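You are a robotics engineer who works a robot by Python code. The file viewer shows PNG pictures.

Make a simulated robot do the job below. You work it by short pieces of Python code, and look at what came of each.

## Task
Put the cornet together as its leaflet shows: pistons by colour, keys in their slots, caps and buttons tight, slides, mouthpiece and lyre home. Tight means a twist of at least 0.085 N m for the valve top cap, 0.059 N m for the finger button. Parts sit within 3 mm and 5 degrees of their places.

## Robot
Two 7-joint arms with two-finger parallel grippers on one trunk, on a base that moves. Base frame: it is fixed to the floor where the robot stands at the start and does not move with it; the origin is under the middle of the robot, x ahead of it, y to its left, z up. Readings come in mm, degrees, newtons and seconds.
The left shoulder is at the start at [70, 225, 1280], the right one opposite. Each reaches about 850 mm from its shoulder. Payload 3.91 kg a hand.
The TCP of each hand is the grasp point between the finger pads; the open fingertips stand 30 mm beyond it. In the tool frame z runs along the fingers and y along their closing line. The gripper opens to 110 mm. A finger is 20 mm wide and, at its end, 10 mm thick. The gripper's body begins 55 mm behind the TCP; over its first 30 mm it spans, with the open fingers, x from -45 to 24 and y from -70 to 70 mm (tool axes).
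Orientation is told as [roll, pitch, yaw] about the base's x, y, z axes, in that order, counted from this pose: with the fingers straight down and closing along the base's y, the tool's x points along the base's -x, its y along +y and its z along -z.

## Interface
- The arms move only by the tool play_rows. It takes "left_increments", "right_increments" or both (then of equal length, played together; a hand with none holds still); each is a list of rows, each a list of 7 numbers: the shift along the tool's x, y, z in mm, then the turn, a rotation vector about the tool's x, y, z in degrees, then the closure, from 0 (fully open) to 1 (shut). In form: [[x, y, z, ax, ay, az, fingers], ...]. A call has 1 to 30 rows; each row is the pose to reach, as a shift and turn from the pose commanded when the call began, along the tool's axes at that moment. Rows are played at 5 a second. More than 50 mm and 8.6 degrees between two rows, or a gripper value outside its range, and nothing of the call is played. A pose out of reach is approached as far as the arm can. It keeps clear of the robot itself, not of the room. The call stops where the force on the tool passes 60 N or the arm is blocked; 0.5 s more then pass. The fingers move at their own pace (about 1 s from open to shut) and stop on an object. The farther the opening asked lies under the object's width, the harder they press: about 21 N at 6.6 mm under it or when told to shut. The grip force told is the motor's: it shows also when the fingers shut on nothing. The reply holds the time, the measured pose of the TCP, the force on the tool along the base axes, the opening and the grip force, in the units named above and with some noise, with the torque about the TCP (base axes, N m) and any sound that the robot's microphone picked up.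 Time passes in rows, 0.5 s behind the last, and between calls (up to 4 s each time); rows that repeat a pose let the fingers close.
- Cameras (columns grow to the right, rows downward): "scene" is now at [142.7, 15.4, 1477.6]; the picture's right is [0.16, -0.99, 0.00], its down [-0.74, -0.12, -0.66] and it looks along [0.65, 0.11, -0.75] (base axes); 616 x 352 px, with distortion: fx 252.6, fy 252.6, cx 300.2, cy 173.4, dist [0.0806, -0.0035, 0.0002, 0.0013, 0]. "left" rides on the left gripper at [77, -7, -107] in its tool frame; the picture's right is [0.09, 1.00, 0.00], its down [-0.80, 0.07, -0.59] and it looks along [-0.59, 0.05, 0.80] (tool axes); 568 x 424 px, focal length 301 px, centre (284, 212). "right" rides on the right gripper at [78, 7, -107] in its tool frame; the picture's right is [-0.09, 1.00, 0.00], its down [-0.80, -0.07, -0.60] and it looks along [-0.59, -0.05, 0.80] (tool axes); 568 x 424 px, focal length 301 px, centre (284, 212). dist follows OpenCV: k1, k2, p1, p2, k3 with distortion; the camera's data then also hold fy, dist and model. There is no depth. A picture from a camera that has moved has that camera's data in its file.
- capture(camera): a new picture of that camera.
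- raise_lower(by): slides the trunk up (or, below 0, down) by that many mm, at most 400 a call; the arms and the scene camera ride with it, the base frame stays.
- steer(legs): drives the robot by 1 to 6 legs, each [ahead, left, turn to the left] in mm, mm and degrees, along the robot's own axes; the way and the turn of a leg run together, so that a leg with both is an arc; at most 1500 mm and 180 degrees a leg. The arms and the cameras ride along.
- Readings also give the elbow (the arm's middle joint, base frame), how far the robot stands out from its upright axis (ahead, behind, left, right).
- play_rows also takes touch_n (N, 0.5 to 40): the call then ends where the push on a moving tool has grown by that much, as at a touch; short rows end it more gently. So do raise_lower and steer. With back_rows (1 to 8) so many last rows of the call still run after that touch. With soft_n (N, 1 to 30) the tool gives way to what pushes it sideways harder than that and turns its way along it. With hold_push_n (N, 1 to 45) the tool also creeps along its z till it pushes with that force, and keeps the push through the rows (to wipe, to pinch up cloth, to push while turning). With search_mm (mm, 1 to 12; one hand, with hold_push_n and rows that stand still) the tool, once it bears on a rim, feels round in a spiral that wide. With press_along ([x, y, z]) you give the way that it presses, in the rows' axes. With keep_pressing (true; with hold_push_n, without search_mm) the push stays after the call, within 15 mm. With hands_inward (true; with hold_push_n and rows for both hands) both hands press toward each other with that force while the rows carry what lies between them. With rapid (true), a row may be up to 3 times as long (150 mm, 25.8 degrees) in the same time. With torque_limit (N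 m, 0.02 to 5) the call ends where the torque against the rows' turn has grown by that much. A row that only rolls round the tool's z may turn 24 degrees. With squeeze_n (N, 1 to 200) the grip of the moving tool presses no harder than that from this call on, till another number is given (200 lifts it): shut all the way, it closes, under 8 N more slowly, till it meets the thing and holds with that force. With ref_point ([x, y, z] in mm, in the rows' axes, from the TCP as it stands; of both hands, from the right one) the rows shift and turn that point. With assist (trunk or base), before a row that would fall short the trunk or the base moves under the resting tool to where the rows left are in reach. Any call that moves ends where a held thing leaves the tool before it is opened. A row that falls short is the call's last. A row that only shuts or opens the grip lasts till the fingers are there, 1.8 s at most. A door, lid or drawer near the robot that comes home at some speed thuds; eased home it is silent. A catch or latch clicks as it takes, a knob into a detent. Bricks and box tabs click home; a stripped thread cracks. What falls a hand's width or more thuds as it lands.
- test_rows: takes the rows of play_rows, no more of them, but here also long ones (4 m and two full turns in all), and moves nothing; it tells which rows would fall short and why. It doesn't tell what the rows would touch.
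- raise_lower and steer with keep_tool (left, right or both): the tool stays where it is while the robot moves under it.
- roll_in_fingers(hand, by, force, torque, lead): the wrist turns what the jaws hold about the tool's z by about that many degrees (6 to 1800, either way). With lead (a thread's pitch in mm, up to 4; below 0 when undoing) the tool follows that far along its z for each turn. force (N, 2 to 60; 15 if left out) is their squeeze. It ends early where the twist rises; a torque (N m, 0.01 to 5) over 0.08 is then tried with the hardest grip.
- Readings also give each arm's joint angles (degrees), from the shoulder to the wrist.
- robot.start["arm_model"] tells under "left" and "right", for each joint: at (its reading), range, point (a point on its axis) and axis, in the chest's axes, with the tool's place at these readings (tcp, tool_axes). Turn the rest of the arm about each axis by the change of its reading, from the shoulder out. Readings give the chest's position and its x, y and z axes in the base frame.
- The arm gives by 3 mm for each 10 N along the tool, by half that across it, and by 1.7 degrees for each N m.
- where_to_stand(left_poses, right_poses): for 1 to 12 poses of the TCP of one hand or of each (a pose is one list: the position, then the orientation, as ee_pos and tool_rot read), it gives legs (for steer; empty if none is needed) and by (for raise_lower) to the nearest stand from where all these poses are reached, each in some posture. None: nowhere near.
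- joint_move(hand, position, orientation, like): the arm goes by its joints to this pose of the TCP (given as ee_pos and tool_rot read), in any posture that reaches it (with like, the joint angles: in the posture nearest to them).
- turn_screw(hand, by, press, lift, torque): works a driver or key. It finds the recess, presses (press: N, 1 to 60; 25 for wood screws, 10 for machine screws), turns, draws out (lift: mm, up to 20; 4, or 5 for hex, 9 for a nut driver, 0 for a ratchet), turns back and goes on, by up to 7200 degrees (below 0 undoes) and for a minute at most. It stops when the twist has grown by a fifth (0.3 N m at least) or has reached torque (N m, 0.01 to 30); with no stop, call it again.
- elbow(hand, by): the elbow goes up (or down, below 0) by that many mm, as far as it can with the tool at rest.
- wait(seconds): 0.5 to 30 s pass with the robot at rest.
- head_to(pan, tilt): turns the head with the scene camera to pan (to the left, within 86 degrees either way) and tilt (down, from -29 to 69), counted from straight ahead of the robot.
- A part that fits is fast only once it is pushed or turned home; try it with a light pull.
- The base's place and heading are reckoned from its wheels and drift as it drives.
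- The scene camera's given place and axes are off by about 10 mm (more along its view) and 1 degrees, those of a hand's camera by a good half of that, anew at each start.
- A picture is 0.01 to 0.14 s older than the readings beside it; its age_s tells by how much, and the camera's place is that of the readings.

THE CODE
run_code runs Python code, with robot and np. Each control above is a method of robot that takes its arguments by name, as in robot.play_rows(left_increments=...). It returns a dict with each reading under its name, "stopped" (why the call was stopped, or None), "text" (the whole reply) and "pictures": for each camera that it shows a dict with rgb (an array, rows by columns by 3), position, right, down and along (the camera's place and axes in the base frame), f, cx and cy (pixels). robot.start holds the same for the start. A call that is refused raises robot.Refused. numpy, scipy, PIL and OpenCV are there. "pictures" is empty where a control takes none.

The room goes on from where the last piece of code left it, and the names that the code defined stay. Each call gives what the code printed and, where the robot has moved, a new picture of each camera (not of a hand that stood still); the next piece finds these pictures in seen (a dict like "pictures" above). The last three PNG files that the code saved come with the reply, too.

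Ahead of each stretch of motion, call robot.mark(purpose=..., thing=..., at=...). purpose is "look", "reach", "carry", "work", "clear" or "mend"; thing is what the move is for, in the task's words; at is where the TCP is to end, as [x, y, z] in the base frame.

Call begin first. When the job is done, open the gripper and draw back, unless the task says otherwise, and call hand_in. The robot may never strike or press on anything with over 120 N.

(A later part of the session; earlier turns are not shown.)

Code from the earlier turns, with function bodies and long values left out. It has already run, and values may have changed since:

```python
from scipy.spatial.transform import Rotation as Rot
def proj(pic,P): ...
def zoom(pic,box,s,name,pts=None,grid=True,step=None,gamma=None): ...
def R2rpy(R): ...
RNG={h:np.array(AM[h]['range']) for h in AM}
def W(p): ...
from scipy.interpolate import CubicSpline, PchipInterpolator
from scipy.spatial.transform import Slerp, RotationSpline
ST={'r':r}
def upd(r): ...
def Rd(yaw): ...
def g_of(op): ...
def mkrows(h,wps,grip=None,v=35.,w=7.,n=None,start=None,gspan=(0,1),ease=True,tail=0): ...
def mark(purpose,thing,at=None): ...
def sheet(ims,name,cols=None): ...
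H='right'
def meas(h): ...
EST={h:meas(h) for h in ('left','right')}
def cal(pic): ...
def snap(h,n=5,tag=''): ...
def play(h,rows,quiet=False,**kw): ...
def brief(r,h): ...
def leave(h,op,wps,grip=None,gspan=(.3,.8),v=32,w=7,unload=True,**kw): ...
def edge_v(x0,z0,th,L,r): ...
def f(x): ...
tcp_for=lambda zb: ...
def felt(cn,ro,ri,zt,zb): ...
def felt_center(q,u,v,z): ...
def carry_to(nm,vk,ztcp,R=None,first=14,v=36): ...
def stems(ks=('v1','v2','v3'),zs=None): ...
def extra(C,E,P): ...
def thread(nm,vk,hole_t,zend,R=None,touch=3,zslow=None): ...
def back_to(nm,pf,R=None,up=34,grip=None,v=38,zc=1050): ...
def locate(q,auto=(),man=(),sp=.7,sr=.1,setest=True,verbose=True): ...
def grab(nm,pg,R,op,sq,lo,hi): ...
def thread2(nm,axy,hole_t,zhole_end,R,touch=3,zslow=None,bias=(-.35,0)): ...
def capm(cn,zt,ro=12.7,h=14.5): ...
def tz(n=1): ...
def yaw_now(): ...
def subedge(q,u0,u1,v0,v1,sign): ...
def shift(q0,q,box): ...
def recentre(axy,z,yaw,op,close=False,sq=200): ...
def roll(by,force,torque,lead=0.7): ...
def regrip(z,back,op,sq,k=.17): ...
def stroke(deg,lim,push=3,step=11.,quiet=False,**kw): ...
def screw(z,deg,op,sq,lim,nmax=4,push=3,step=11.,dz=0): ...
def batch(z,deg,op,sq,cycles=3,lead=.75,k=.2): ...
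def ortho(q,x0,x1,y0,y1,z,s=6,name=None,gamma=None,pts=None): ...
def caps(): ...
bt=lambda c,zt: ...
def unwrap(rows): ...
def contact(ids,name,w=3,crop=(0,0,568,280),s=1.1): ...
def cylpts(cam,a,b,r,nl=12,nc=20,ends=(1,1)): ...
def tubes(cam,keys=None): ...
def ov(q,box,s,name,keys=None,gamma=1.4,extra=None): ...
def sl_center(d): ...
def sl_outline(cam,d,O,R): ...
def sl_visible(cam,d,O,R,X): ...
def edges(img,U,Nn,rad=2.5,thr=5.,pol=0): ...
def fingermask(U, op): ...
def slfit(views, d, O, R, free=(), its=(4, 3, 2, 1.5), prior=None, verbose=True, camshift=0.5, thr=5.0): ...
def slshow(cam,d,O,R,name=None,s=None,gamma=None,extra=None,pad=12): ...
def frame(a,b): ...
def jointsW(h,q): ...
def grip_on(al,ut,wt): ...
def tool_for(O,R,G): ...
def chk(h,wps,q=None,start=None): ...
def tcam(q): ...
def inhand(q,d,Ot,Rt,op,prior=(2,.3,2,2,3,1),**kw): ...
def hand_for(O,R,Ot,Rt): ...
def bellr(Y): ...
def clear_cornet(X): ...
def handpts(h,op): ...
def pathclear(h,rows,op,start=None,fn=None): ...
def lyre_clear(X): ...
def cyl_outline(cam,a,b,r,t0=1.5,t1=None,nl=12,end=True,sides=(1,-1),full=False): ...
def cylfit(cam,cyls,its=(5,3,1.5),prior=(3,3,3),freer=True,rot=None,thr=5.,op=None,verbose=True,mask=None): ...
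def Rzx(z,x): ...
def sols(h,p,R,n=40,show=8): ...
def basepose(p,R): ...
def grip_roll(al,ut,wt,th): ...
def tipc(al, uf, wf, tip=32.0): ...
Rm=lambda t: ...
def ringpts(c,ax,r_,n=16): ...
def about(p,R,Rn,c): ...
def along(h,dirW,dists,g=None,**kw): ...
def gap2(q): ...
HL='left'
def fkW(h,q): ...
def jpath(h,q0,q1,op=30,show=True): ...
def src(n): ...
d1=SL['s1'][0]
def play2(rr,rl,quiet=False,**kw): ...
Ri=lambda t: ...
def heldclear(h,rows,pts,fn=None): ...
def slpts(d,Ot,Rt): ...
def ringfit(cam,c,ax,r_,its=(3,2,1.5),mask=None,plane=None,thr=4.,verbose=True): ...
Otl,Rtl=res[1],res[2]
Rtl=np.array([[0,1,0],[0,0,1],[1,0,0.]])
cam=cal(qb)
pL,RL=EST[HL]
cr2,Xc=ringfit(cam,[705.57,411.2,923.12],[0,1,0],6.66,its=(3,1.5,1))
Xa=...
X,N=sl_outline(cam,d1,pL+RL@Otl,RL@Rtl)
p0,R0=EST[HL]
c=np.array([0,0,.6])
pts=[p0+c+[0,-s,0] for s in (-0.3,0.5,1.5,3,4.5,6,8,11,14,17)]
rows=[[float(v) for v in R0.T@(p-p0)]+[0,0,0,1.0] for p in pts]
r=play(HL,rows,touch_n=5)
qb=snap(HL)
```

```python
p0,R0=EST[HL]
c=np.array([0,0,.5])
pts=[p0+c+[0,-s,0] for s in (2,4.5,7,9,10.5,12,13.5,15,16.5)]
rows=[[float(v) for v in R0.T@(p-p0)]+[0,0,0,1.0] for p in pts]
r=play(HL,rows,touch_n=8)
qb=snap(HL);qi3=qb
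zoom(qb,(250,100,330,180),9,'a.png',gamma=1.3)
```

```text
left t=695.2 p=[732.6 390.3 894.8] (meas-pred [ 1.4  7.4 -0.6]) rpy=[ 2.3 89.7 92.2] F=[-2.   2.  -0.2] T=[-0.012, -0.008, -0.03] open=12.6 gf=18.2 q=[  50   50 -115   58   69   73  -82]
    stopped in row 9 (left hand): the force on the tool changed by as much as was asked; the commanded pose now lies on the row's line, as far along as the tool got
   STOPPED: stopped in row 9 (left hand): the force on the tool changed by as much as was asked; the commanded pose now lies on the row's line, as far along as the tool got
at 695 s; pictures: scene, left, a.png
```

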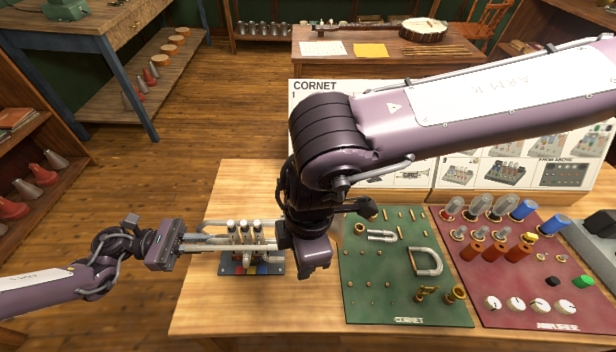

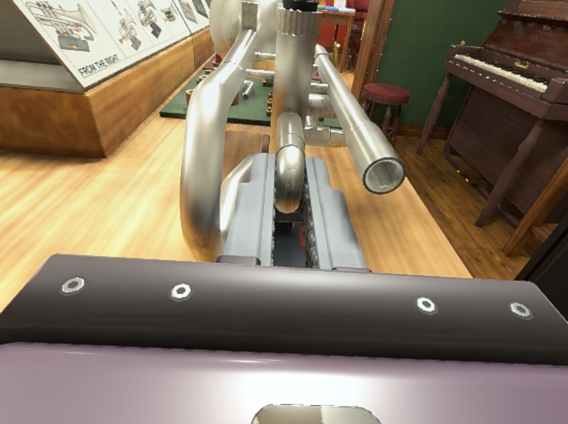

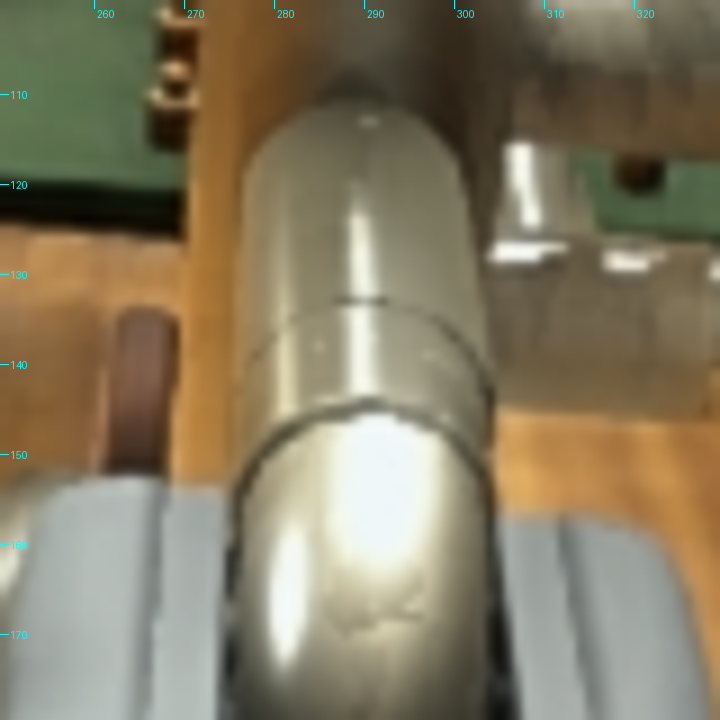

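```python
p0,R0=EST[HL]
d=R0.T@np.array([-.8,0,0])
r=play(HL,[[float(d[0]),float(d[1]),0,0,0,0,1.0]]*7,hold_push_n=14,squeeze_n=200)
print(r.get('left_mean force'))
qb=snap(HL);qi4=qb
zoom(qb,(250,100,330,180),9,'a.png',gamma=1.3)
```

```text
left t=696.8 p=[731.9 390.  894.2] (meas-pred [ 0.1 -0.4 -0.5]) rpy=[-9.3 89.5 81. ] F=[ 0.4 14.2 -0.1] T=[0.012, 0.008, 0.03] open=12.5 gf=18.1 q=[  51   50 -117   59   69   72  -82]
[-2.58, 13.09, -0.12]
at 697 s; pictures: scene, left, a.png
```

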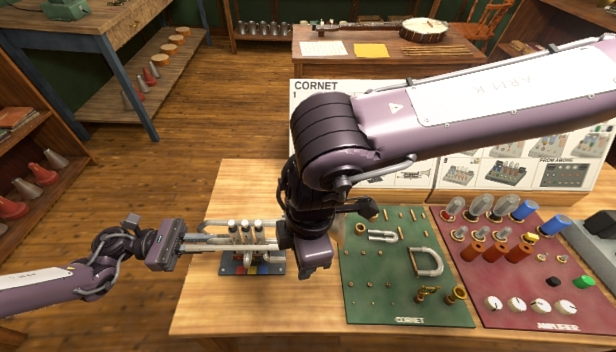

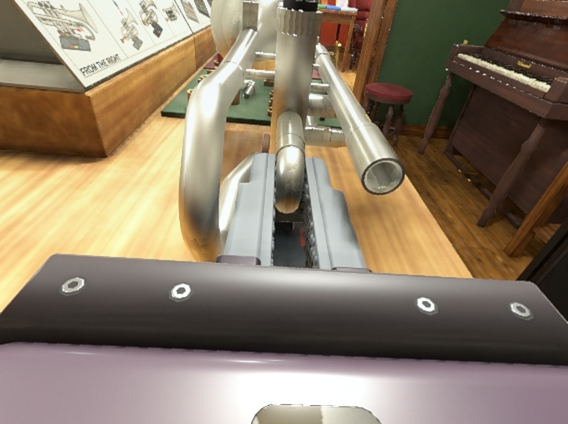

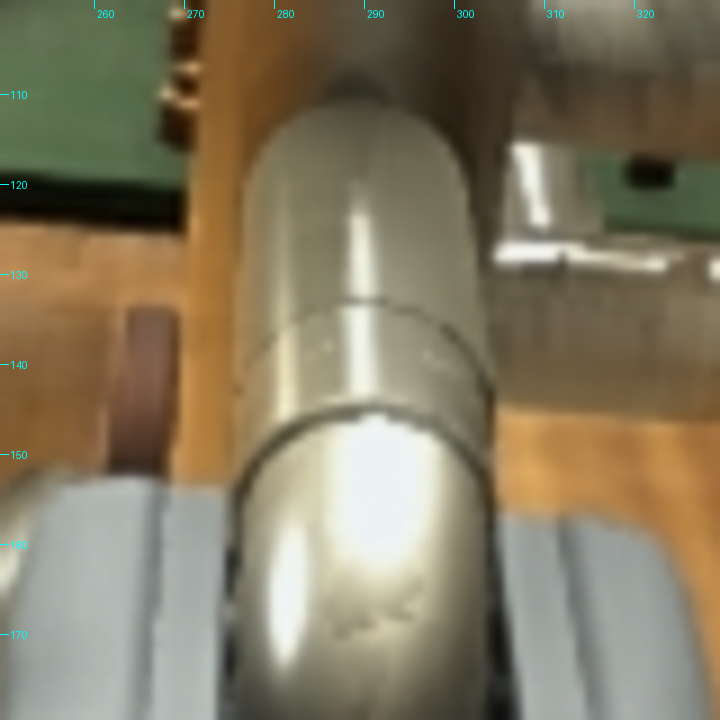

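```python
r=play(HL,[[0,0,-s,0,0,0,1.0] for s in (2,3.5,4.5,4.5,4.5,4.5)])
print(W(r.get('left_mean force')))
qb=snap(HL);qi5=qb
zoom(qb,(250,100,330,180),9,'a.png',gamma=1.3)
```

```text
left t=698.1 p=[731.9 389.9 894.2] (meas-pred [ 0.  -4.5 -0.1]) rpy=[-7.  89.5 83.3] F=[ 1.3  6.5 -0.3] T=[0.1, -0.007, 0.01] open=12.5 gf=18.0 q=[  51   50 -116   59   69   72  -82]
[0.2  7.11 0.46]
at 698 s; pictures: scene, a.png
```

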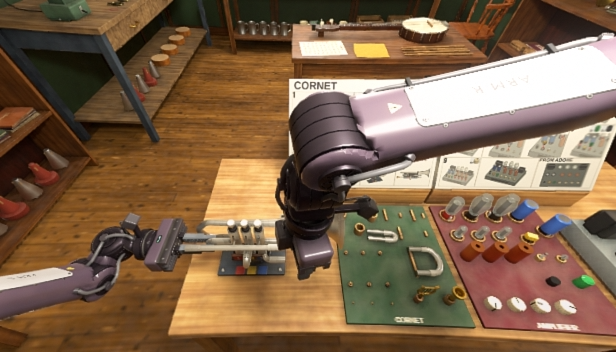

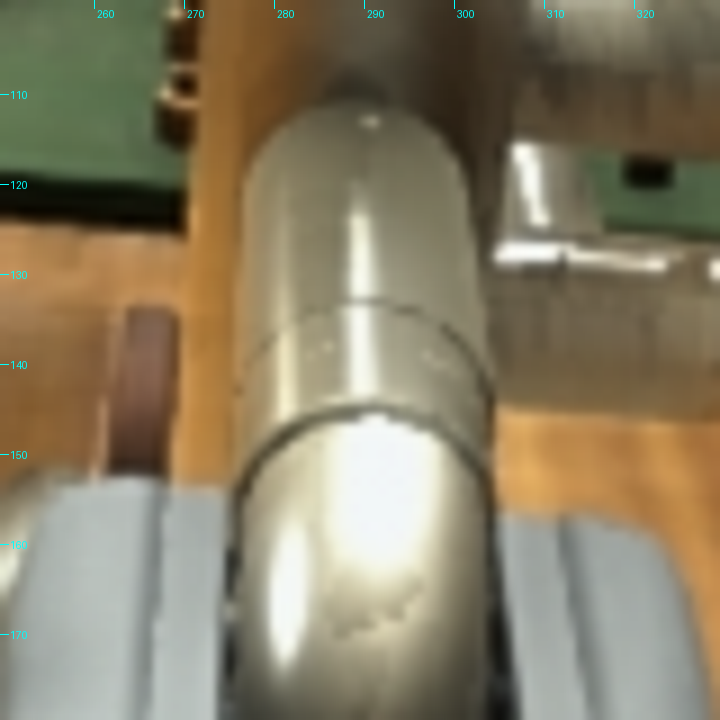

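```python
r=play(HL,[[0,0,-s,0,0,0,1.0] for s in (3,5,6.7,6.7,6.7,6.7)])
print(W(r.get('left_mean force')))
qb=snap(HL);qi6=qb
zoom(qb,(250,100,330,180),9,'a.png',gamma=1.3)
```

```text
left t=700.0 p=[731.7 396.  894.4] (meas-pred [-0.7 -2.6  0.5]) rpy=[-3.2 89.5 87.1] F=[ 0.8 -0.1  0.5] T=[0.169, -0.019, 0.05] open=12.5 gf=17.7 q=[  50   50 -115   58   69   73  -82]
[ 0.6  -0.32 -0.06]
at 700 s; pictures: scene, left, a.png
```

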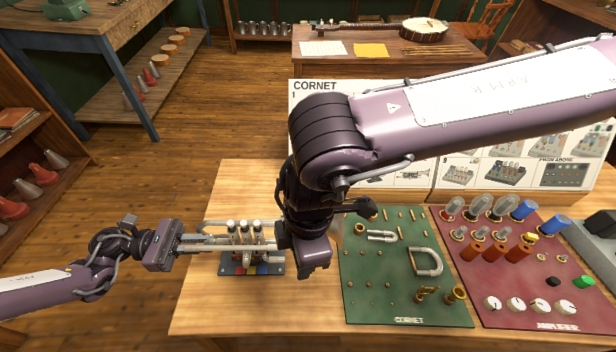

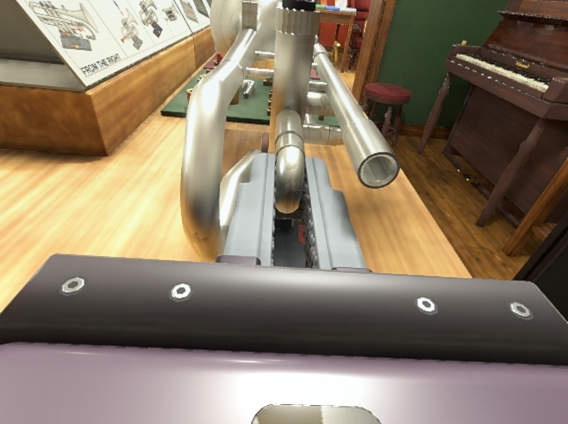

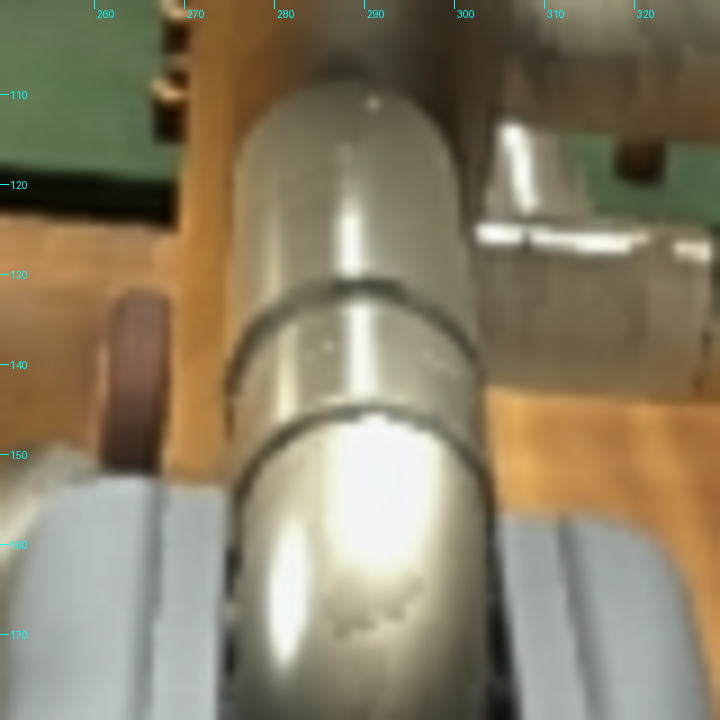

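```python
r=play(HL,[[0,0,s,0,0,0,1.0] for s in (2,4,6,8,8,8,8)])
print(W(r.get('left_mean force')))
qb=snap(HL);qi7=qb
zoom(qb,(250,100,330,180),9,'a.png',gamma=1.3)
```

```text
left t=701.4 p=[731.8 388.5 894.3] (meas-pred [ 0.2  2.1 -0.1]) rpy=[-5.2 89.5 85.1] F=[ 0.4  8.3 -0.1] T=[0.12, 0.05, -0.03] open=12.5 gf=18.0 q=[  51   50 -117   59   69   72  -82]
[ 0.47  8.16 -0.11]
at 701 s; pictures: scene, left, a.png
```

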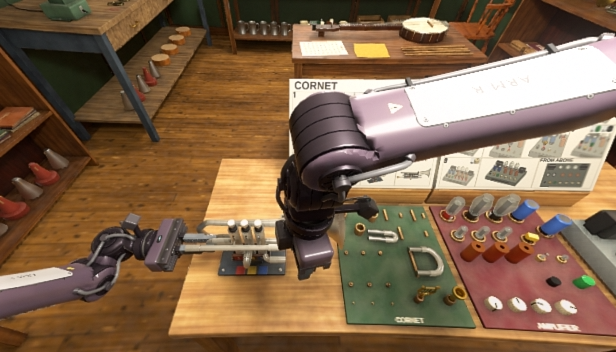

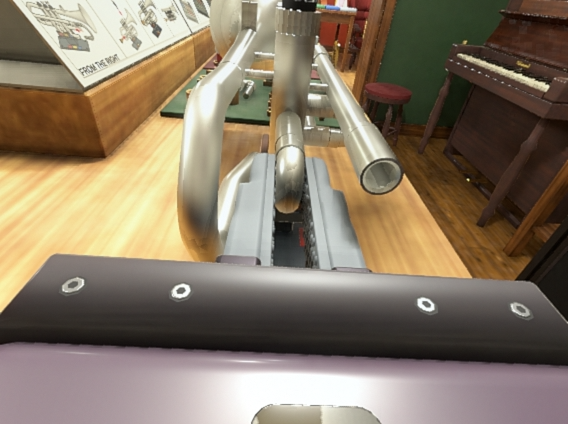

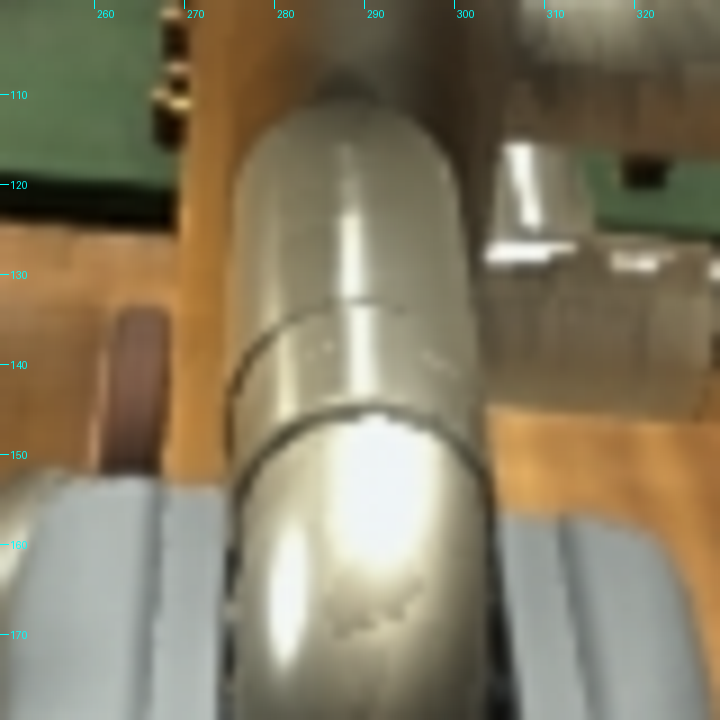

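```python
p0,R0=EST[HL]
mark('clear','1st-valve slide',p0+[0,55,0])
g=g_of(20)
r=play(HL,[[0,0,-3.5,0,0,0,1.0],[0,0,-3.5,0,0,0,g]])
qb=snap(HL)
im1=zoom(qb,(240,100,340,230),6,None,gamma=1.3)
assert r['left_opening']>18
EST[HL]=meas(HL)
r=play(HL,[[0,0,-s,0,0,0,g] for s in (4,12,24,38,50,56)])
qb=snap(HL);qi8=qb
sheet([im1,zoom(qb,(240,60,340,190),6,None,gamma=1.3)],'a.png')
```

```text
left t=703.1 p=[731.7 391.5 894.5] (meas-pred [-0.2 -2.2  0.7]) rpy=[-3.5 89.5 86.8] F=[ 0.1 -0.   0.4] T=[0.013, 0.018, 0.01] open=19.4 gf=0.0 q=[  50   50 -116   59   69   73  -82]
left t=704.8 p=[731.1 445.7 895.4] (meas-pred [-1.1 -0.4 -0.2]) rpy=[ 1.5 89.6 91.7] F=[0.4 0.  0. ] T=[0.026, -0.025, 0.01] open=19.4 gf=0.1 q=[ 38  52 -92  52  63  89 -82]
at 705 s; pictures: scene, left, a.png
```

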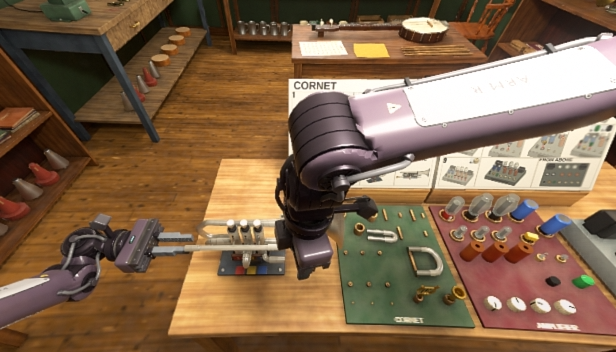

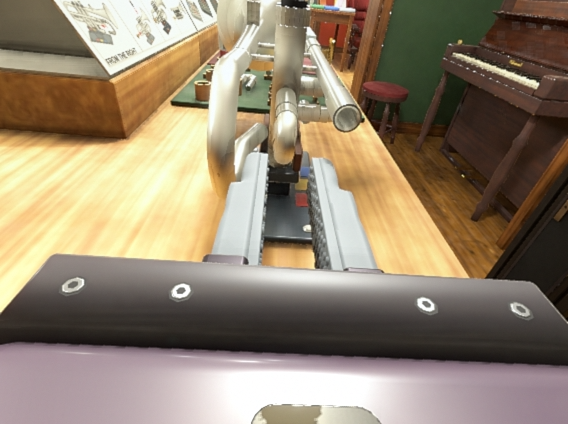

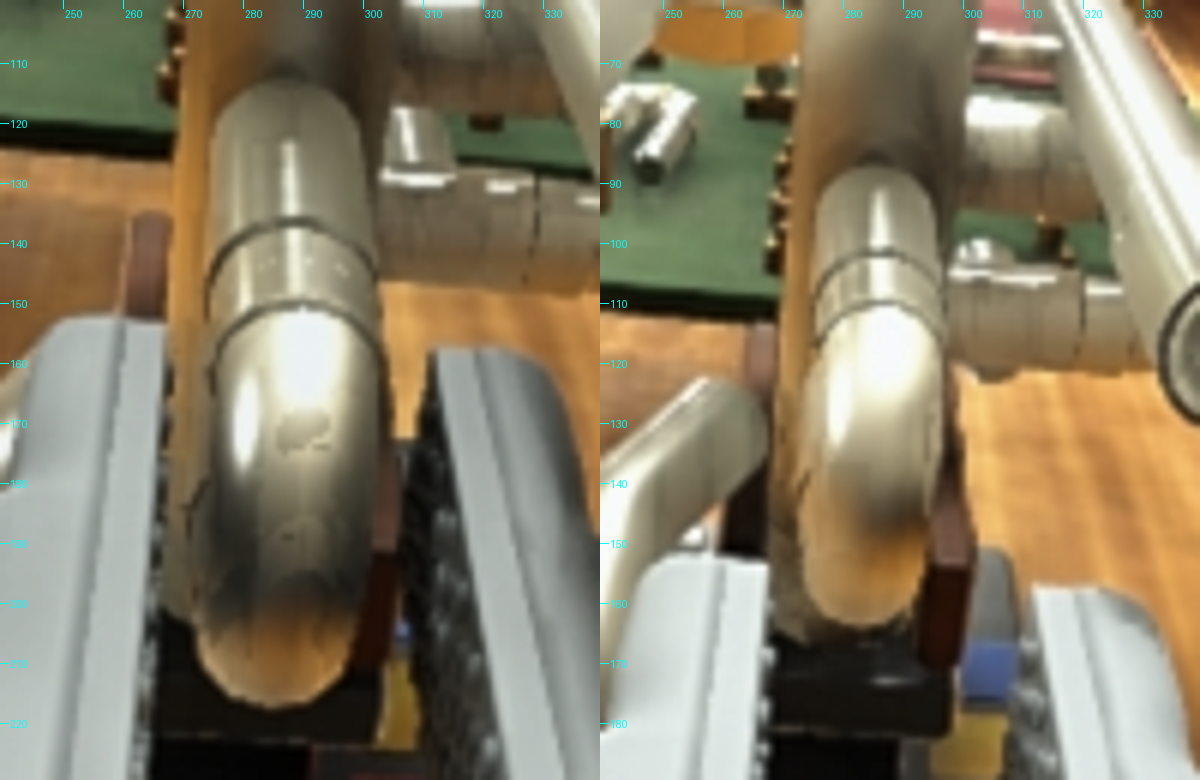

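```python
print([(y,round(float(bellr(np.array([y]))[0]),1)) for y in (66,70,76,82,90,100,110,120,140,160,180,200)])
d3=dict(S=22,Li=44.5,Lo=19.5,ri=5.62,ro=7.08,rb=6.38)
R3t=np.c_[[0,1,0],[0,0,-1],[-1,0,0.]]   # a=+Y, n=-X
print(np.linalg.det(R3t),RNG[H])
print(ST['r']['right_joint angles'])
for al in (90,80,70):
    G=grip_on(al,55,-4)
    for Y in (186,236):
        p,R=tool_for(np.array([732,Y,893.5]),R3t,G)
        print(al,Y,{k:round(float(clear_cornet(p+X@R.T).min()),1) for k,X in handpts(H,36).items()})
        sols(H,p,R,n=30,show=3)
```

```text
[(66, 59.0), (70, 53.0), (76, 45.5), (82, 39.4), (90, 33.0), (100, 28.0), (110, 24.7), (120, 22.0), (140, 18.2), (160, 15.4), (180, 13.1), (200, 11.6)]
1.0 [[ -66.  170.]
 [ -23.  147.]
 [-147.  147.]
 [   2.  144.]
 [ -84.   84.]
 [-115.  115.]
 [-172.  172.]]
[108.8, 19.1, -103.2, 119.8, -71.0, 12.0, 86.3]
90 186 {'body': 26.5, 'motor': 53.5, 'cam': 75.5, 'wrist': 35.7, 'fing': 9.5}
[706. 131. 894.] 13
   margin 26 [-25, 3, -42, 98, 41, 19, 87] [[248, -61, 998], [445, 130, 918], [516, 131, 894]]
   margin 20 [-9, 14, -63, 94, 64, 7, 100] [[322, -114, 984], [442, 133, 903], [516, 131, 894]]
   margin 9 [0, 18, -76, 92, 75, -1, 106] [[369, -130, 985], [441, 131, 892], [516, 131, 894]]
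90 236 {'body': 26.5, 'motor': 53.5, 'cam': 75.5, 'wrist': 35.7, 'fing': 0.6}
[706. 181. 894.] 11
   margin 25 [-15, 2, -56, 90, 56, 15, 93] [[296, -53, 983], [444, 182, 913], [516, 181, 894]]
   margin 20 [-22, -3, -47, 92, 45, 21, 86] [[264, -28, 994], [446, 179, 920], [516, 181, 894]]
   margin 18 [-24, -5, -43, 92, 40, 22, 83] [[253, -18, 999], [447, 177, 922], [516, 181, 894]]
80 186 {'body': 26.5, 'motor': 47.5, 'cam': 75.5, 'wrist': 35.7, 'fing': 7.9}
[706. 126. 894.] 5
   margin 33 [-26, 10, -38, 103, 29, 17, 89] [[244, -98, 1003], [449, 80, 915], [519, 93, 894]]
   margin 3 [18, 27, -97, 95, 81, -12, 116] [[444, -179, 1014], [448, 73, 880], [519, 93, 894]]
   margin 3 [-39, -20, -8, 104, -16, 19, 63] [[199, 47, 1047], [451, 70, 915], [519, 93, 894]]
80 236 {'body': 26.5, 'motor': 53.5, 'cam': 75.5, 'wrist': 35.7, 'fing': 0.8}
[706. 176. 894.] 9
   margin 28 [-23, 5, -44, 98, 34, 17, 87] [[260, -71, 994], [449, 129, 915], [519, 143, 894]]
   margin 27 [-24, 4, -43, 98, 32, 18, 85] [[255, -65, 996], [449, 129, 916], [519, 143, 894]]
   margin 24 [-26, 1, -39, 98, 27, 19, 83] [[244, -53, 1000], [450, 127, 917], [519, 143, 894]]
70 186 {'body': 26.5, 'motor': 36.3, 'cam': 75.5, 'wrist': 35.7, 'fing': 6.4}
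[708. 121. 894.] 13
   margin 41 [-10, 31, -58, 103, 43, 9, 107] [[326, -196, 1012], [458, 34, 905], [529, 56, 894]]
   margin 41 [-11, 30, -57, 103, 42, 9, 107] [[321, -193, 1011], [459, 34, 905], [529, 56, 894]]
   margin 40 [-16, 27, -50, 104, 36, 11, 103] [[300, -181, 1009], [459, 34, 908], [529, 56, 894]]
70 236 {'body': 26.5, 'motor': 53.5, 'cam': 75.5, 'wrist': 35.7, 'fing': 1.2}
[708. 171. 894.] 9
   margin 33 [-24, 10, -38, 101, 19, 15, 87] [[255, -98, 999], [462, 80, 913], [529, 106, 894]]
   margin 27 [4, 27, -77, 97, 57, 1, 110] [[387, -175, 1001], [459, 81, 895], [529, 106, 894]]
   margin 24 [8, 27, -82, 97, 60, -1, 112] [[402, -177, 1004], [459, 80, 893], [529, 106, 894]]
at 705 s; pictures: none, as the robot has not moved
```

```python
G3=grip_on(86,58,-4)
O3=np.array([801,-32,816.8]);R3s=frame([.074,.997,.0],[-.997,.074,0]);print(R3s)
pg,Rg=tool_for(O3,R3s,G3);print(pg,Rg,R2rpy(Rg))
qs=sols(H,pg-[0,0,-40],Rg,n=80,show=30)
pi0,Ri0=tool_for(np.array([732,180,893.5]),R3t,G3);print(pi0)
qi=sols(H,pi0,Ri0,n=80,show=30)
```

```text
[[ 0.07 -1.    0.  ]
 [ 1.    0.07 -0.  ]
 [ 0.    0.    1.  ]]
[796.55 -91.93 842.73] [[ 0.07  1.    0.01]
 [ 0.99 -0.07  0.07]
 [ 0.07  0.   -1.  ]] [  0.     4.   -94.24]
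[797. -92. 883.] 47
   margin 25 [94, 44, -122, 88, -58, 7, -132] [[589, -255, 1283], [789, -104, 1147], [796, -105, 1072]]
   margin 12 [102, 40, -135, 90, -49, 12, -126] [[599, -240, 1314], [783, -100, 1146], [795, -105, 1072]]
   margin 12 [76, 48, -93, 85, -72, -5, -140] [[570, -268, 1222], [799, -116, 1146], [796, -105, 1072]]
   margin 10 [103, 39, -137, 90, -48, 12, -125] [[600, -238, 1317], [783, -100, 1146], [796, -105, 1072]]
   margin 8 [13, -2, 8, 94, 1, -107, 85] [[449, -51, 989], [725, -92, 1051], [796, -105, 1072]]
   margin 8 [13, -2, 8, 94, 3, -107, 84] [[449, -53, 989], [725, -91, 1051], [795, -105, 1072]]
   margin 8 [13, -3, 11, 94, -6, -107, 90] [[450, -44, 989], [724, -98, 1050], [795, -105, 1072]]
   margin 8 [13, 0, 5, 94, 10, -107, 80] [[448, -60, 989], [726, -86, 1051], [795, -105, 1072]]
   margin 8 [104, 38, -139, 90, -46, 13, -124] [[602, -234, 1322], [782, -99, 1146], [795, -105, 1072]]
   margin 8 [13, 2, 2, 93, 18, -107, 74] [[450, -69, 989], [728, -79, 1051], [795, -105, 1072]]
   margin 7 [69, 48, -83, 84, -77, -10, -143] [[564, -268, 1202], [802, -121, 1145], [795, -105, 1072]]
   margin 6 [14, 6, -5, 92, 36, -109, 63] [[456, -88, 993], [735, -66, 1051], [795, -105, 1072]]
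   margin 6 [105, 38, -141, 90, -45, 14, -123] [[603, -231, 1326], [781, -99, 1146], [795, -105, 1072]]
   margin 6 [18, -10, 24, 91, -39, -109, 112] [[469, -14, 999], [728, -125, 1046], [796, -105, 1072]]
   margin 6 [15, 7, -7, 91, 42, -109, 59] [[459, -94, 994], [738, -63, 1050], [796, -105, 1072]]
   margin 5 [15, 8, -7, 91, 43, -110, 58] [[460, -96, 995], [739, -62, 1050], [795, -105, 1072]]
   margin 5 [16, 9, -9, 90, 48, -110, 55] [[463, -101, 997], [741, -59, 1049], [796, -105, 1072]]
   margin 4 [63, 47, -75, 83, -80, -14, -145] [[559, -266, 1184], [804, -125, 1144], [795, -105, 1072]]
   margin 3 [107, 36, -144, 91, -43, 15, -122] [[605, -226, 1333], [779, -99, 1145], [795, -105, 1072]]
   margin 3 [17, 11, -12, 89, 55, -112, 51] [[469, -109, 1000], [745, -55, 1048], [796, -105, 1072]]
   margin 3 [107, 36, -144, 91, -43, 15, -122] [[605, -225, 1333], [779, -99, 1145], [795, -105, 1072]]
   margin 3 [63, 47, -73, 82, -81, -14, -145] [[558, -265, 1182], [805, -126, 1144], [796, -105, 1072]]
   margin 3 [63, 47, -73, 82, -81, -14, -145] [[558, -265, 1182], [804, -126, 1144], [795, -105, 1072]]
   margin 3 [63, 47, -73, 82, -81, -14, -145] [[558, -265, 1181], [804, -126, 1144], [795, -105, 1072]]
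   margin 3 [62, 47, -73, 82, -81, -14, -145] [[558, -265, 1181], [804, -126, 1144], [795, -105, 1072]]
   margin 3 [62, 47, -73, 82, -81, -14, -145] [[558, -265, 1181], [805, -126, 1144], [796, -105, 1072]]
   margin 3 [22, -13, 31, 88, -57, -112, 123] [[486, 1, 1009], [735, -137, 1041], [795, -105, 1072]]
   margin 3 [22, -13, 31, 88, -56, -112, 123] [[486, 1, 1009], [735, -136, 1042], [796, -105, 1072]]
   margin 3 [22, -13, 31, 88, -57, -112, 123] [[486, 1, 1009], [735, -137, 1041], [795, -105, 1072]]
   margin 3 [18, 11, -13, 88, 57, -112, 49] [[470, -112, 1001], [746, -54, 1047], [795, -105, 1072]]
[706.07 119.91 893.5 ]
[706. 120. 894.] 27
   margin 35 [-18, 14, -51, 99, 49, 13, 96] [[282, -117, 993], [443, 103, 910], [517, 107, 894]]
   margin 33 [-17, 15, -52, 99, 51, 12, 97] [[287, -121, 992], [443, 103, 909], [516, 107, 894]]
   margin 32 [-25, 9, -42, 101, 39, 17, 90] [[251, -91, 999], [445, 102, 915], [517, 107, 894]]
   margin 30 [-15, 16, -55, 99, 54, 10, 99] [[297, -127, 991], [443, 103, 907], [517, 107, 894]]
   margin 29 [-14, 17, -57, 99, 55, 10, 99] [[302, -130, 991], [443, 103, 906], [516, 107, 894]]
   margin 27 [-13, 18, -58, 98, 57, 9, 100] [[308, -134, 991], [442, 103, 905], [516, 107, 894]]
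   margin 25 [-11, 19, -61, 98, 59, 8, 101] [[316, -138, 990], [442, 103, 903], [517, 107, 894]]
   margin 23 [-32, 0, -31, 102, 23, 21, 81] [[218, -46, 1013], [447, 98, 920], [516, 107, 894]]
   margin 19 [-6, 21, -67, 97, 65, 4, 104] [[339, -148, 991], [442, 103, 899], [517, 107, 894]]
   margin 16 [-3, 22, -70, 96, 68, 2, 106] [[352, -152, 991], [442, 102, 896], [517, 107, 894]]
   margin 15 [-36, -8, -23, 103, 12, 22, 75] [[204, -11, 1026], [448, 94, 921], [516, 107, 894]]
   margin 13 [-1, 23, -74, 96, 71, 0, 107] [[365, -156, 992], [442, 101, 894], [517, 107, 894]]
   margin 8 [-39, -15, -16, 103, 0, 23, 68] [[197, 27, 1040], [448, 91, 920], [517, 107, 894]]
   margin 4 [9, 24, -87, 94, 80, -7, 111] [[407, -162, 998], [443, 98, 885], [517, 107, 894]]
   margin 4 [10, 24, -88, 94, 80, -8, 111] [[410, -162, 999], [442, 98, 884], [516, 107, 894]]
   margin 4 [10, 24, -88, 94, 80, -8, 111] [[411, -162, 999], [443, 98, 884], [517, 107, 894]]
   margin 3 [10, 24, -88, 94, 81, -8, 111] [[412, -162, 999], [443, 97, 884], [516, 106, 894]]
   margin 3 [10, 24, -88, 93, 81, -8, 112] [[413, -162, 999], [443, 97, 884], [516, 107, 894]]
   margin 3 [10, 24, -88, 93, 81, -8, 112] [[413, -162, 999], [443, 97, 884], [516, 107, 894]]
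   margin 3 [10, 24, -88, 93, 81, -8, 112] [[414, -162, 999], [443, 97, 884], [516, 107, 894]]
   margin 3 [-40, -20, -12, 103, -7, 22, 64] [[197, 49, 1049], [448, 89, 919], [516, 107, 894]]
   margin 3 [-40, -20, -12, 103, -7, 23, 64] [[197, 49, 1049], [448, 89, 919], [516, 106, 894]]
   margin 3 [-40, -20, -12, 103, -7, 23, 64] [[197, 49, 1049], [448, 89, 919], [517, 107, 894]]
   margin 3 [-40, -20, -12, 103, -7, 22, 64] [[197, 49, 1049], [448, 89, 919], [517, 106, 894]]
   margin 3 [-40, -20, -12, 103, -7, 23, 64] [[197, 49, 1049], [448, 89, 919], [516, 107, 894]]
   margin 3 [-40, -20, -12, 103, -7, 23, 64] [[197, 49, 1049], [448, 89, 919], [516, 107, 894]]
   margin 3 [-40, -20, -12, 103, -7, 22, 64] [[197, 49, 1049], [448, 89, 919], [517, 107, 894]]
at 705 s; pictures: none, as the robot has not moved
```

```python
qR=np.array(ST['r']['right_joint angles'])
for hh in (0,30,60,90):
    qs=sols(H,pg+[0,0,hh],Rg,n=60,show=0)
    qq=min(qs,key=lambda q:np.abs(q-np.array([13,-2,8,94,1,-107,85])).sum());print(hh,qq.round(),jointsW(H,qq)[3:6].round().tolist())
    if hh in(30,60):
        jpath(H,qR,qq,op=44)
        o=1e9
        for t in np.linspace(0,1,41):
            p,R=fkW(H,qR+(qq-qR)*t)
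            o=min(o,min(lyre_clear(p+X@R.T).min() for X in handpts(H,44).values()))
        print('lyre',o)
```

```text
[797. -92. 843.] 26
0 [  12.   -2.    9.   89.    1. -101.   85.] [[442.0, -50.0, 987.0], [723.0, -93.0, 1019.0], [796.0, -105.0, 1032.0]]
[797. -92. 873.] 38
30 [  13.   -2.    8.   93.    3. -105.   84.] [[447.0, -53.0, 988.0], [725.0, -91.0, 1043.0], [796.0, -105.0, 1062.0]]
   [ 635.  161. 1036.] [-0.01  0.07 -1.  ] [ 638. -138. 1366.]
   [ 650.  345. 1128.] [ 0.13  0.69 -0.72] [ 657. -117. 1277.]
   [ 746.  384. 1273.] [ 0.46  0.86 -0.23] [ 646.  -98. 1186.]
   [ 901.  252. 1288.] [ 0.85  0.49 -0.19] [ 605.  -81. 1101.]
   [ 952.   49. 1106.] [ 0.73  0.05 -0.68] [ 537.  -67. 1032.]
   [796. -92. 873.] [ 0.01  0.07 -1.  ] [447. -53. 988.]
{'body': 97, 'motor': 114, 'cam': 57, 'wrist': 102, 'fing': 32}
lyre 98.08679001601489
[797. -92. 903.] 20
60 [  14.    1.    5.   96.   10. -110.   80.] [[453.0, -63.0, 990.0], [727.0, -86.0, 1067.0], [796.0, -105.0, 1092.0]]
   [ 635.  161. 1036.] [-0.01  0.07 -1.  ] [ 638. -138. 1366.]
   [ 651.  346. 1129.] [ 0.15  0.7  -0.7 ] [ 657. -119. 1279.]
   [ 746.  382. 1277.] [ 0.49  0.85 -0.21] [ 646. -102. 1188.]
   [ 898.  244. 1296.] [ 0.88  0.45 -0.17] [ 607.  -88. 1104.]
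   [ 944.   42. 1122.] [ 0.73  0.01 -0.68] [ 541.  -75. 1035.]
   [797. -92. 903.] [ 0.01  0.07 -1.  ] [453. -63. 990.]
{'body': 106, 'motor': 135, 'cam': 73, 'wrist': 115, 'fing': 62}
lyre 109.89835700352894
[797. -92. 933.] 8
90 [  77.   50.  -86.   88.  -81.   -5. -139.] [[565.0, -275.0, 1230.0], [799.0, -116.0, 1196.0], [796.0, -105.0, 1122.0]]
at 705 s; pictures: none, as the robot has not moved
```

```python
p0,R0=EST[H]
ph=pg+[0,0,38]
def cand(tilt,tdir,N=30,zb=25,tp=.5,xb=0):
    out=[];y0=104.6;y1=-94.24
    T0=R0@Rd(y0).T;T1=Rg@Rd(y1).T
    r0=Rot.from_matrix(T0).as_rotvec();r1=Rot.from_matrix(T1).as_rotvec()
    ax=np.cross([0,0,-1.],[np.cos(np.radians(tdir)),np.sin(np.radians(tdir)),0])
    P_=PchipInterpolator([0,.12,.55,.85,1],np.array([p0,p0+[8,-22,zb*.6],[715+xb,10,1035+zb],[790,-80,940],ph]))
    for i in range(1,N+1):
        t=i/N
        b=np.sin(np.pi*t**(np.log(.5)/np.log(tp)))**1.0
        R=Rot.from_rotvec(r0*(1-t)+r1*t+ax*np.radians(tilt)*b).as_matrix()@Rd(y0+(y1-y0)*t)
        out.append((P_(t),R))
    return out
def torows(poses,st,g):
    p0,R0=st
    return unwrap([[float(x) for x in list(R0.T@(p-p0))+list(np.degrees(Rot.from_matrix(R0.T@R).as_rotvec()))+[g]] for p,R in poses])
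def stepmax(poses,st):
    Rs=Rot.from_matrix([st[1]]+[R for p,R in poses]);Ps=np.array([st[0]]+[p for p,R in poses])
    return np.linalg.norm(np.diff(Ps,axis=0),axis=1).max().round(1),np.degrees((Rs[:-1].inv()*Rs[1:]).magnitude()).max().round(1)
for tilt,tdir in ((0,0),(30,0),(30,45),(30,90),(50,0),(50,45),(50,90)):
    ps=cand(tilt,tdir);rows=torows(ps,EST[H],g_of(44))
    try: t=robot.test_rows(right_increments=rows)['text']
    except robot.Refused as e: t='REF '+str(e)
    print(tilt,tdir,stepmax(ps,EST[H]),t[:420])
```

```text
0 0 (np.float64(22.8), np.float64(6.6)) right hand would fall short: row 20, 21, 22, 23, 24, 25, 26, 27, 28, 29, 30 (row 20: joint 5, 7 at its end (1 is at the shoulder); short by 20.0 mm and 7.0 degrees; another posture of the arm reaches the last pose; with assist the robot looks for a place from which the rows are in reach)
30 0 (np.float64(22.8), np.float64(7.4)) right hand would fall short: row 17, 18, 19, 20, 21, 22, 23, 24, 25, 26, 27, 28, 29, 30 (row 17: joint 5, 7 at its end (1 is at the shoulder); short by 9.0 mm and 6.0 degrees; another posture of the arm reaches the last pose; with assist the robot looks for a place from which the rows are in reach)
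30 45 (np.float64(22.8), np.float64(7.4)) right hand would fall short: row 24, 25, 26, 27, 28, 29, 30 (row 24: joint 5, 7 at its end (1 is at the shoulder); short by 9.0 mm and 4.0 degrees; another posture of the arm reaches the last pose; with assist the robot looks for a place from which the rows are in reach)
30 90 (np.float64(22.8), np.float64(7.3)) right hand would fall short: row 24, 25, 26, 27, 28, 29, 30 (row 24: joint 5, 7 at its end (1 is at the shoulder); short by 8.0 mm and 3.0 degrees; another posture of the arm reaches the last pose; with assist the robot looks for a place from which the rows are in reach)
50 0 (np.float64(22.8), np.float64(8.6)) right hand would fall short: row 11, 12, 13, 14, 15, 16, 25, 26, 27, 28, 29, 30 (row 11: joint 4, 5, 7 at its end (1 is at the shoulder); short by 11.0 mm and 7.0 degrees; another posture of the arm reaches the last pose; with assist the robot looks for a place from which the rows are in reach)
50 45 (np.float64(22.8), np.float64(8.5)) right hand would fall short: row 26, 27, 28, 29, 30 (row 26: joint 5, 7 at its end (1 is at the shoulder); short by 5.0 mm and 5.0 degrees; another posture of the arm reaches the last pose; with assist the robot looks for a place from which the rows are in reach)
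50 90 (np.float64(22.8), np.float64(8.4)) right hand would fall short: row 26, 27, 28, 29, 30 (row 26: joint 5, 7 at its end (1 is at the shoulder); short by 13.0 mm and 9.0 degrees; another posture of the arm reaches the last pose; with assist the robot looks for a place from which the rows are in reach)
at 705 s; pictures: scene
```

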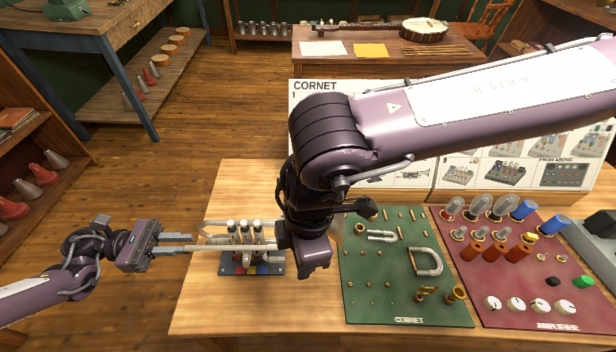

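```python
qB=np.array([13,-2,8,94,1,-107,85.])
def jl(q0,q1,n=13): return [fkW(H,q0+(q1-q0)*t) for t in np.linspace(0,1,n)]
def cost(qm,show=False):
    ps=jl(qR,qm);Pp=np.array([p for p,R in ps]);L=np.linalg.norm(np.diff(Pp,axis=0),axis=1).sum()
    pm,Rm=ps[-1];L2=np.linalg.norm(pm-ph);ang=np.degrees(Rot.from_matrix(Rm.T@Rg).magnitude())
    pen=np.maximum(1040-Pp[1:-1,2],0).sum()*1.0+np.maximum(1000-pm[2],0)*5+np.maximum(Pp[:,0]-800,0).sum()*2
    m=np.minimum(qm-RNG[H][:,0],RNG[H][:,1]-qm);pen+=np.maximum(12-m,0).sum()*20
    e=jointsW(H,qm)[3];pen+=max(e[2]-1060,0)*3
    if show: print(L.round(),L2.round(),ang.round(),pen.round(),qm.round(),pm.round(),Rm[:,2].round(2),e.round())
    return L+L2+2*ang+pen
from scipy.optimize import minimize
best=[]
for q0 in (qB,np.array([5,10,-20,120,0,-50,90.]),np.array([20,20,-40,120,30,-60,90.]),np.array([20,-10,-10,120,-50,-50,130.])):
    so=minimize(cost,q0,method='Powell',options=dict(maxfev=1500,xtol=.5,ftol=1e-3));cost(so.x,True);best.append((so.fun,so.x))
qm=min(best,key=lambda a:a[0])[1]
jpath(H,qR,qm,op=44)
```

```text
339.0 196.0 88.0 20.0 [ 23.  38. -35. 131. -72. -76. 142.] [ 756.   41. 1019.] [ 0.75  0.03 -0.66] [ 472. -235. 1060.]
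558.0 142.0 61.0 11.0 [ -5.  44.  -2. 122. -47. -23. 159.] [ 790.  -15. 1001.] [ 0.68  0.5  -0.54] [ 361. -266. 1060.]
380.0 182.0 66.0 17.0 [ 15.  41. -19. 128. -72. -47. 160.] [ 755.   34. 1005.] [ 0.59  0.31 -0.75] [ 439. -252. 1060.]
613.0 361.0 63.0 11.0 [-10.  -7. -10. 120. -65. -43. 160.] [ 697.  234. 1000.] [ 0.41  0.81 -0.43] [328. -19. 980.]
   [ 635.  161. 1036.] [-0.01  0.07 -1.  ] [ 638. -138. 1366.]
   [ 620.  224. 1049.] [-0.02  0.37 -0.93] [ 645. -160. 1278.]
   [ 641.  247. 1071.] [ 0.06  0.6  -0.8 ] [ 623. -183. 1195.]
   [ 689.  221. 1076.] [ 0.24  0.67 -0.7 ] [ 577. -206. 1127.]
   [ 736.  146. 1050.] [ 0.45  0.57 -0.69] [ 512. -229. 1080.]
   [ 755.   34. 1005.] [ 0.59  0.31 -0.75] [ 439. -252. 1060.]
{'body': 67, 'motor': 84, 'cam': 114, 'wrist': 122, 'fing': 0}
at 705 s; pictures: none, as the robot has not moved
```

```python
hp44=handpts(H,44)['fing'][::7]
def cost2(qm,show=False):
    c=cost(qm,show);ps=jl(qR,qm)
    cl=np.array([clear_cornet(p+np.array([[0,30,30],[0,-30,30.]])@R.T).min() for p,R in ps[1:]])
    Pp=np.array([p for p,R in ps])
    return c+np.maximum(65-cl,0).sum()*4
best=[]
for q0 in (np.array([23,38,-35,131,-72,-76,142.]),np.array([15,41,-19,128,-72,-47,160.]),np.array([25,30,-20,120,-50,-80,120.])):
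    so=minimize(cost2,q0,method='Nelder-Mead',options=dict(maxfev=1500,xatol=.5,fatol=1,initial_simplex=np.vstack([q0,q0+8*np.eye(7)])));cost2(so.x,True);best.append((so.fun,so.x))
qm=min(best,key=lambda a:a[0])[1]
jpath(H,qR,qm,op=44)
pm,Rm=fkW(H,qm)
chk(H,[(ph+[0,0,25],Rg),(pg,Rg)],q=qm,start=(pm,Rm))
```

```text
366.0 240.0 85.0 4.0 [ 26.  35. -32. 132. -71. -77. 147.] [ 776.   53. 1071.] [ 0.82  0.06 -0.56] [ 489. -223. 1060.]
421.0 231.0 71.0 0.0 [ 18.  40. -13. 132. -72. -48. 160.] [ 781.   31. 1076.] [ 0.72  0.32 -0.61] [ 453. -246. 1060.]
330.0 295.0 70.0 15.0 [ 30.  32. -47. 131. -50. -76. 160.] [ 753.  140. 1058.] [ 0.78  0.22 -0.58] [ 506. -207. 1059.]
   [ 635.  161. 1036.] [-0.01  0.07 -1.  ] [ 638. -138. 1366.]
   [ 634.  222. 1044.] [ 0.09  0.35 -0.93] [ 647. -154. 1289.]
   [ 658.  250. 1070.] [ 0.25  0.55 -0.8 ] [ 634. -171. 1214.]
   [ 705.  231. 1091.] [ 0.48  0.58 -0.66] [ 600. -188. 1147.]
   [ 753.  162. 1090.] [ 0.7   0.4  -0.59] [ 550. -206. 1094.]
   [ 776.   53. 1071.] [ 0.82  0.06 -0.56] [ 489. -223. 1060.]
{'body': 94, 'motor': 135, 'cam': 117, 'wrist': 137, 'fing': 51}
[797. -92. 906.] [  0.   4. -94.] q [  18.  -10.   22.   95.  -32. -112.  107.] err 0.2 worst 0.2
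       [[470, -13, 1000], [728, -118, 1066], [795, -105, 1095]]
[797. -92. 843.] [  0.   4. -94.] q [  14.   -6.   19.   87.  -33. -102.  109.] err 0.1 worst 0.1
       [[455, -33, 992], [725, -123, 1015], [795, -105, 1032]]
at 705 s; pictures: none, as the robot has not moved
```

```python
def flip(G): return G[0],G[1]@np.diag([-1,-1,1.])
def chain(G,mid):
    pg,Rg=tool_for(O3,R3s,G);pa,Ra=tool_for(np.array([732,180,893.5]),R3t,G);pb,_=tool_for(np.array([732,236,893.5]),R3t,G)
    sl=Slerp([0,1],Rot.from_matrix([Rg,Ra]));Ri=lambda t: sl(t).as_matrix()
    wps=[(pg+[-20,30,120],Rg),(pg,Rg),(pg+[0,0,50],Rg)]+[(np.array(p,float),Ri(t)) for p,t in mid]+[(pa-[45,8,-5],Ra),(pa,Ra),(pb,Ra)]
    return wps
for al in (86,78):
    G=flip(grip_on(al,58,-4))
    wps=chain(G,[([720,-50,950],.35),([660,30,930],.75)])
    rows=torows(wps,EST[H],g_of(44))
    print(al,robot.test_rows(right_increments=rows)['text'][:500])
    chk(H,wps)
```

```text
86 every row is in reach
[777. -62. 963.] [ 0. -4. 86.] q [ 105.   46. -120.  100.  -66.    9.   57.] err 0.0 worst 0.0
       [[576, -263, 1324], [766, -73, 1227], [776, -75, 1152]]
[797. -92. 843.] [ 0. -4. 86.] q [  91.   41. -125.   84.  -52.    7.   48.] err 0.0 worst 0.0
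       [[599, -243, 1268], [789, -104, 1107], [796, -105, 1032]]
[797. -92. 893.] [ 0. -4. 86.] q [  97.   44. -124.   89.  -58.    8.   50.] err 0.0 worst 0.0
       [[588, -255, 1294], [788, -103, 1157], [795, -105, 1082]]
[720. -50. 950.] [-32.  -4.  89.] q [ 102.   66. -128.  131.  -44.  -38.   53.] err 0.0 worst 0.0
       [[499, -325, 1295], [620, -93, 1179], [620, -60, 1111]]
[660.  30. 930.] [-68.  -2.  93.] q [ 13.  49. -93. 127.  81. -31. -73.] err 0.0 worst 0.2
       [[407, -271, 1069], [412, 5, 992], [485, 19, 1002]]
[661. 112. 898.] [-90.   0.  94.] q [  1.  26. -85.  99.  81.  -1. -73.] err 0.0 worst 0.2
       [[370, -173, 999], [397, 93, 897], [472, 99, 899]]
[706. 120. 894.] [-90.   0.  94.] q [  5.  24. -82.  94.  76.  -4. -70.] err 0.1 worst 0.1
       [[392, -160, 996], [442, 99, 888], [516, 107, 894]]
[706. 176. 894.] [-90.   0.  94.] q [  6.  14. -82.  88.  77.  -4. -73.] err 0.1 worst 0.1
       [[395, -110, 982], [442, 156, 889], [516, 163, 894]]
78 every row is in reach
[776. -66. 962.] [  0. -12.  86.] q [ 104.   53. -119.  100.  -61.   12.   52.] err 0.0 worst 0.0
       [[555, -286, 1313], [760, -110, 1222], [773, -105, 1148]]
[796. -96. 842.] [  0. -12.  86.] q [  89.   46. -124.   84.  -47.   12.   44.] err 0.0 worst 0.0
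       [[581, -264, 1262], [783, -139, 1102], [793, -135, 1028]]
[796. -96. 892.] [  0. -12.  86.] q [  95.   50. -122.   89.  -53.   13.   45.] err 0.0 worst 0.0
       [[569, -276, 1286], [782, -138, 1152], [793, -135, 1078]]
[720. -50. 950.] [-32. -11.  94.] q [  99.   75. -125.  131.  -34.  -30.   38.] err 0.0 worst 0.0
       [[456, -344, 1279], [609, -130, 1168], [621, -87, 1108]]
[660.  30. 930.] [-68.  -5. 100.] q [  40.   53. -122.  128.   81.  -34.  -57.] err 0.0 worst 0.3
       [[476, -289, 1122], [422, -41, 990], [488, -7, 1001]]
[662. 108. 898.] [-90.   0. 102.] q [ 11.  33. -96. 102.  81.  -4. -67.] err 0.0 worst 0.3
       [[411, -206, 1019], [403, 50, 893], [476, 68, 899]]
[707. 116. 894.] [-90.   0. 102.] q [ 15.  31. -93.  97.  76.  -8. -63.] err 0.1 worst 0.1
       [[430, -196, 1018], [449, 56, 884], [521, 76, 894]]
[707. 172. 894.] [-90.   0. 102.] q [ 15.  21. -93.  91.  76.  -9. -67.] err 0.1 worst 0.1
       [[433, -148, 999], [449, 112, 883], [521, 132, 894]]
at 705 s; pictures: scene
```

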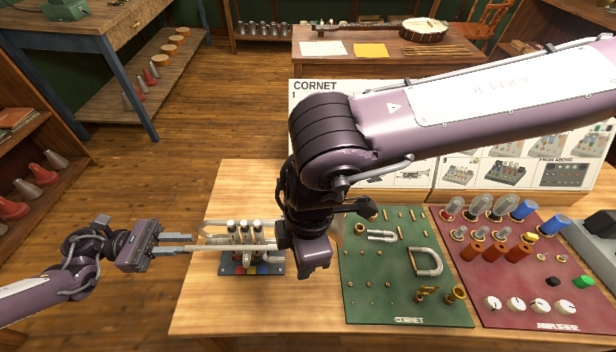

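```python
G3=flip(grip_on(83,58,-3.2))
pg,Rg=tool_for(O3,R3s,G3);ph=pg+[0,0,32]
p0,R0=EST[H]
sl=Slerp([0,1],Rot.from_matrix([R0,Rg]));Ri=lambda t: sl(t).as_matrix()
wps=[([668,50,1030],Ri(.35)),([765,-65,950],Ri(.9)),(ph,Rg)]
rows=mkrows(H,wps,grip=g_of(44),v=38);print(len(rows))
pathclear(H,rows,44);pathclear(H,rows,44,fn=lyre_clear)
mark('reach','3rd-valve slide',ph)
r=play(H,rows)
q=snap(H);qs3=q
res=slfit([(cal(q),44.)],d3,O3,R3s,free=('Li','Lo'),its=(5,3,2,1.5),prior=np.array([3,3,1.,1,2,3.]),camshift=.01)
slshow(cal(q),*res[:3],'a.png')
```

```text
13
{'body': (92.5, 5), 'motor': (83.7, 6), 'cam': (150.1, 12), 'wrist': (121.3, 9), 'fing': (34.4, 12)}
{'body': (98.1, 12), 'motor': (137.3, 12), 'cam': (144.4, 12), 'wrist': (134.7, 12), 'fing': (92.9, 7)}
right t=708.5 p=[796.1 -93.7 875.7] (meas-pred [-0.6 -0.4  0.5]) rpy=[-0.1 -6.9 85.8] F=[-0.  -0.6 -0.7] T=[-0.033, -0.015, 0.03] open=44.2 gf=0.0 q=[  94   47 -122   89  -56    7   47]
O [801.31 -31.01 816.4 ] a [0.082, 0.997, 0.009] b [-0.997, 0.082, -0.0] {'S': 22.0, 'Li': 43.11, 'Lo': 21.0, 'ri': 5.62, 'ro': 7.08, 'rb': 6.38} n [107] med 0.25 sh [[0.0, -0.0, -0.0]]
at 708 s; pictures: scene, right, a.png
```

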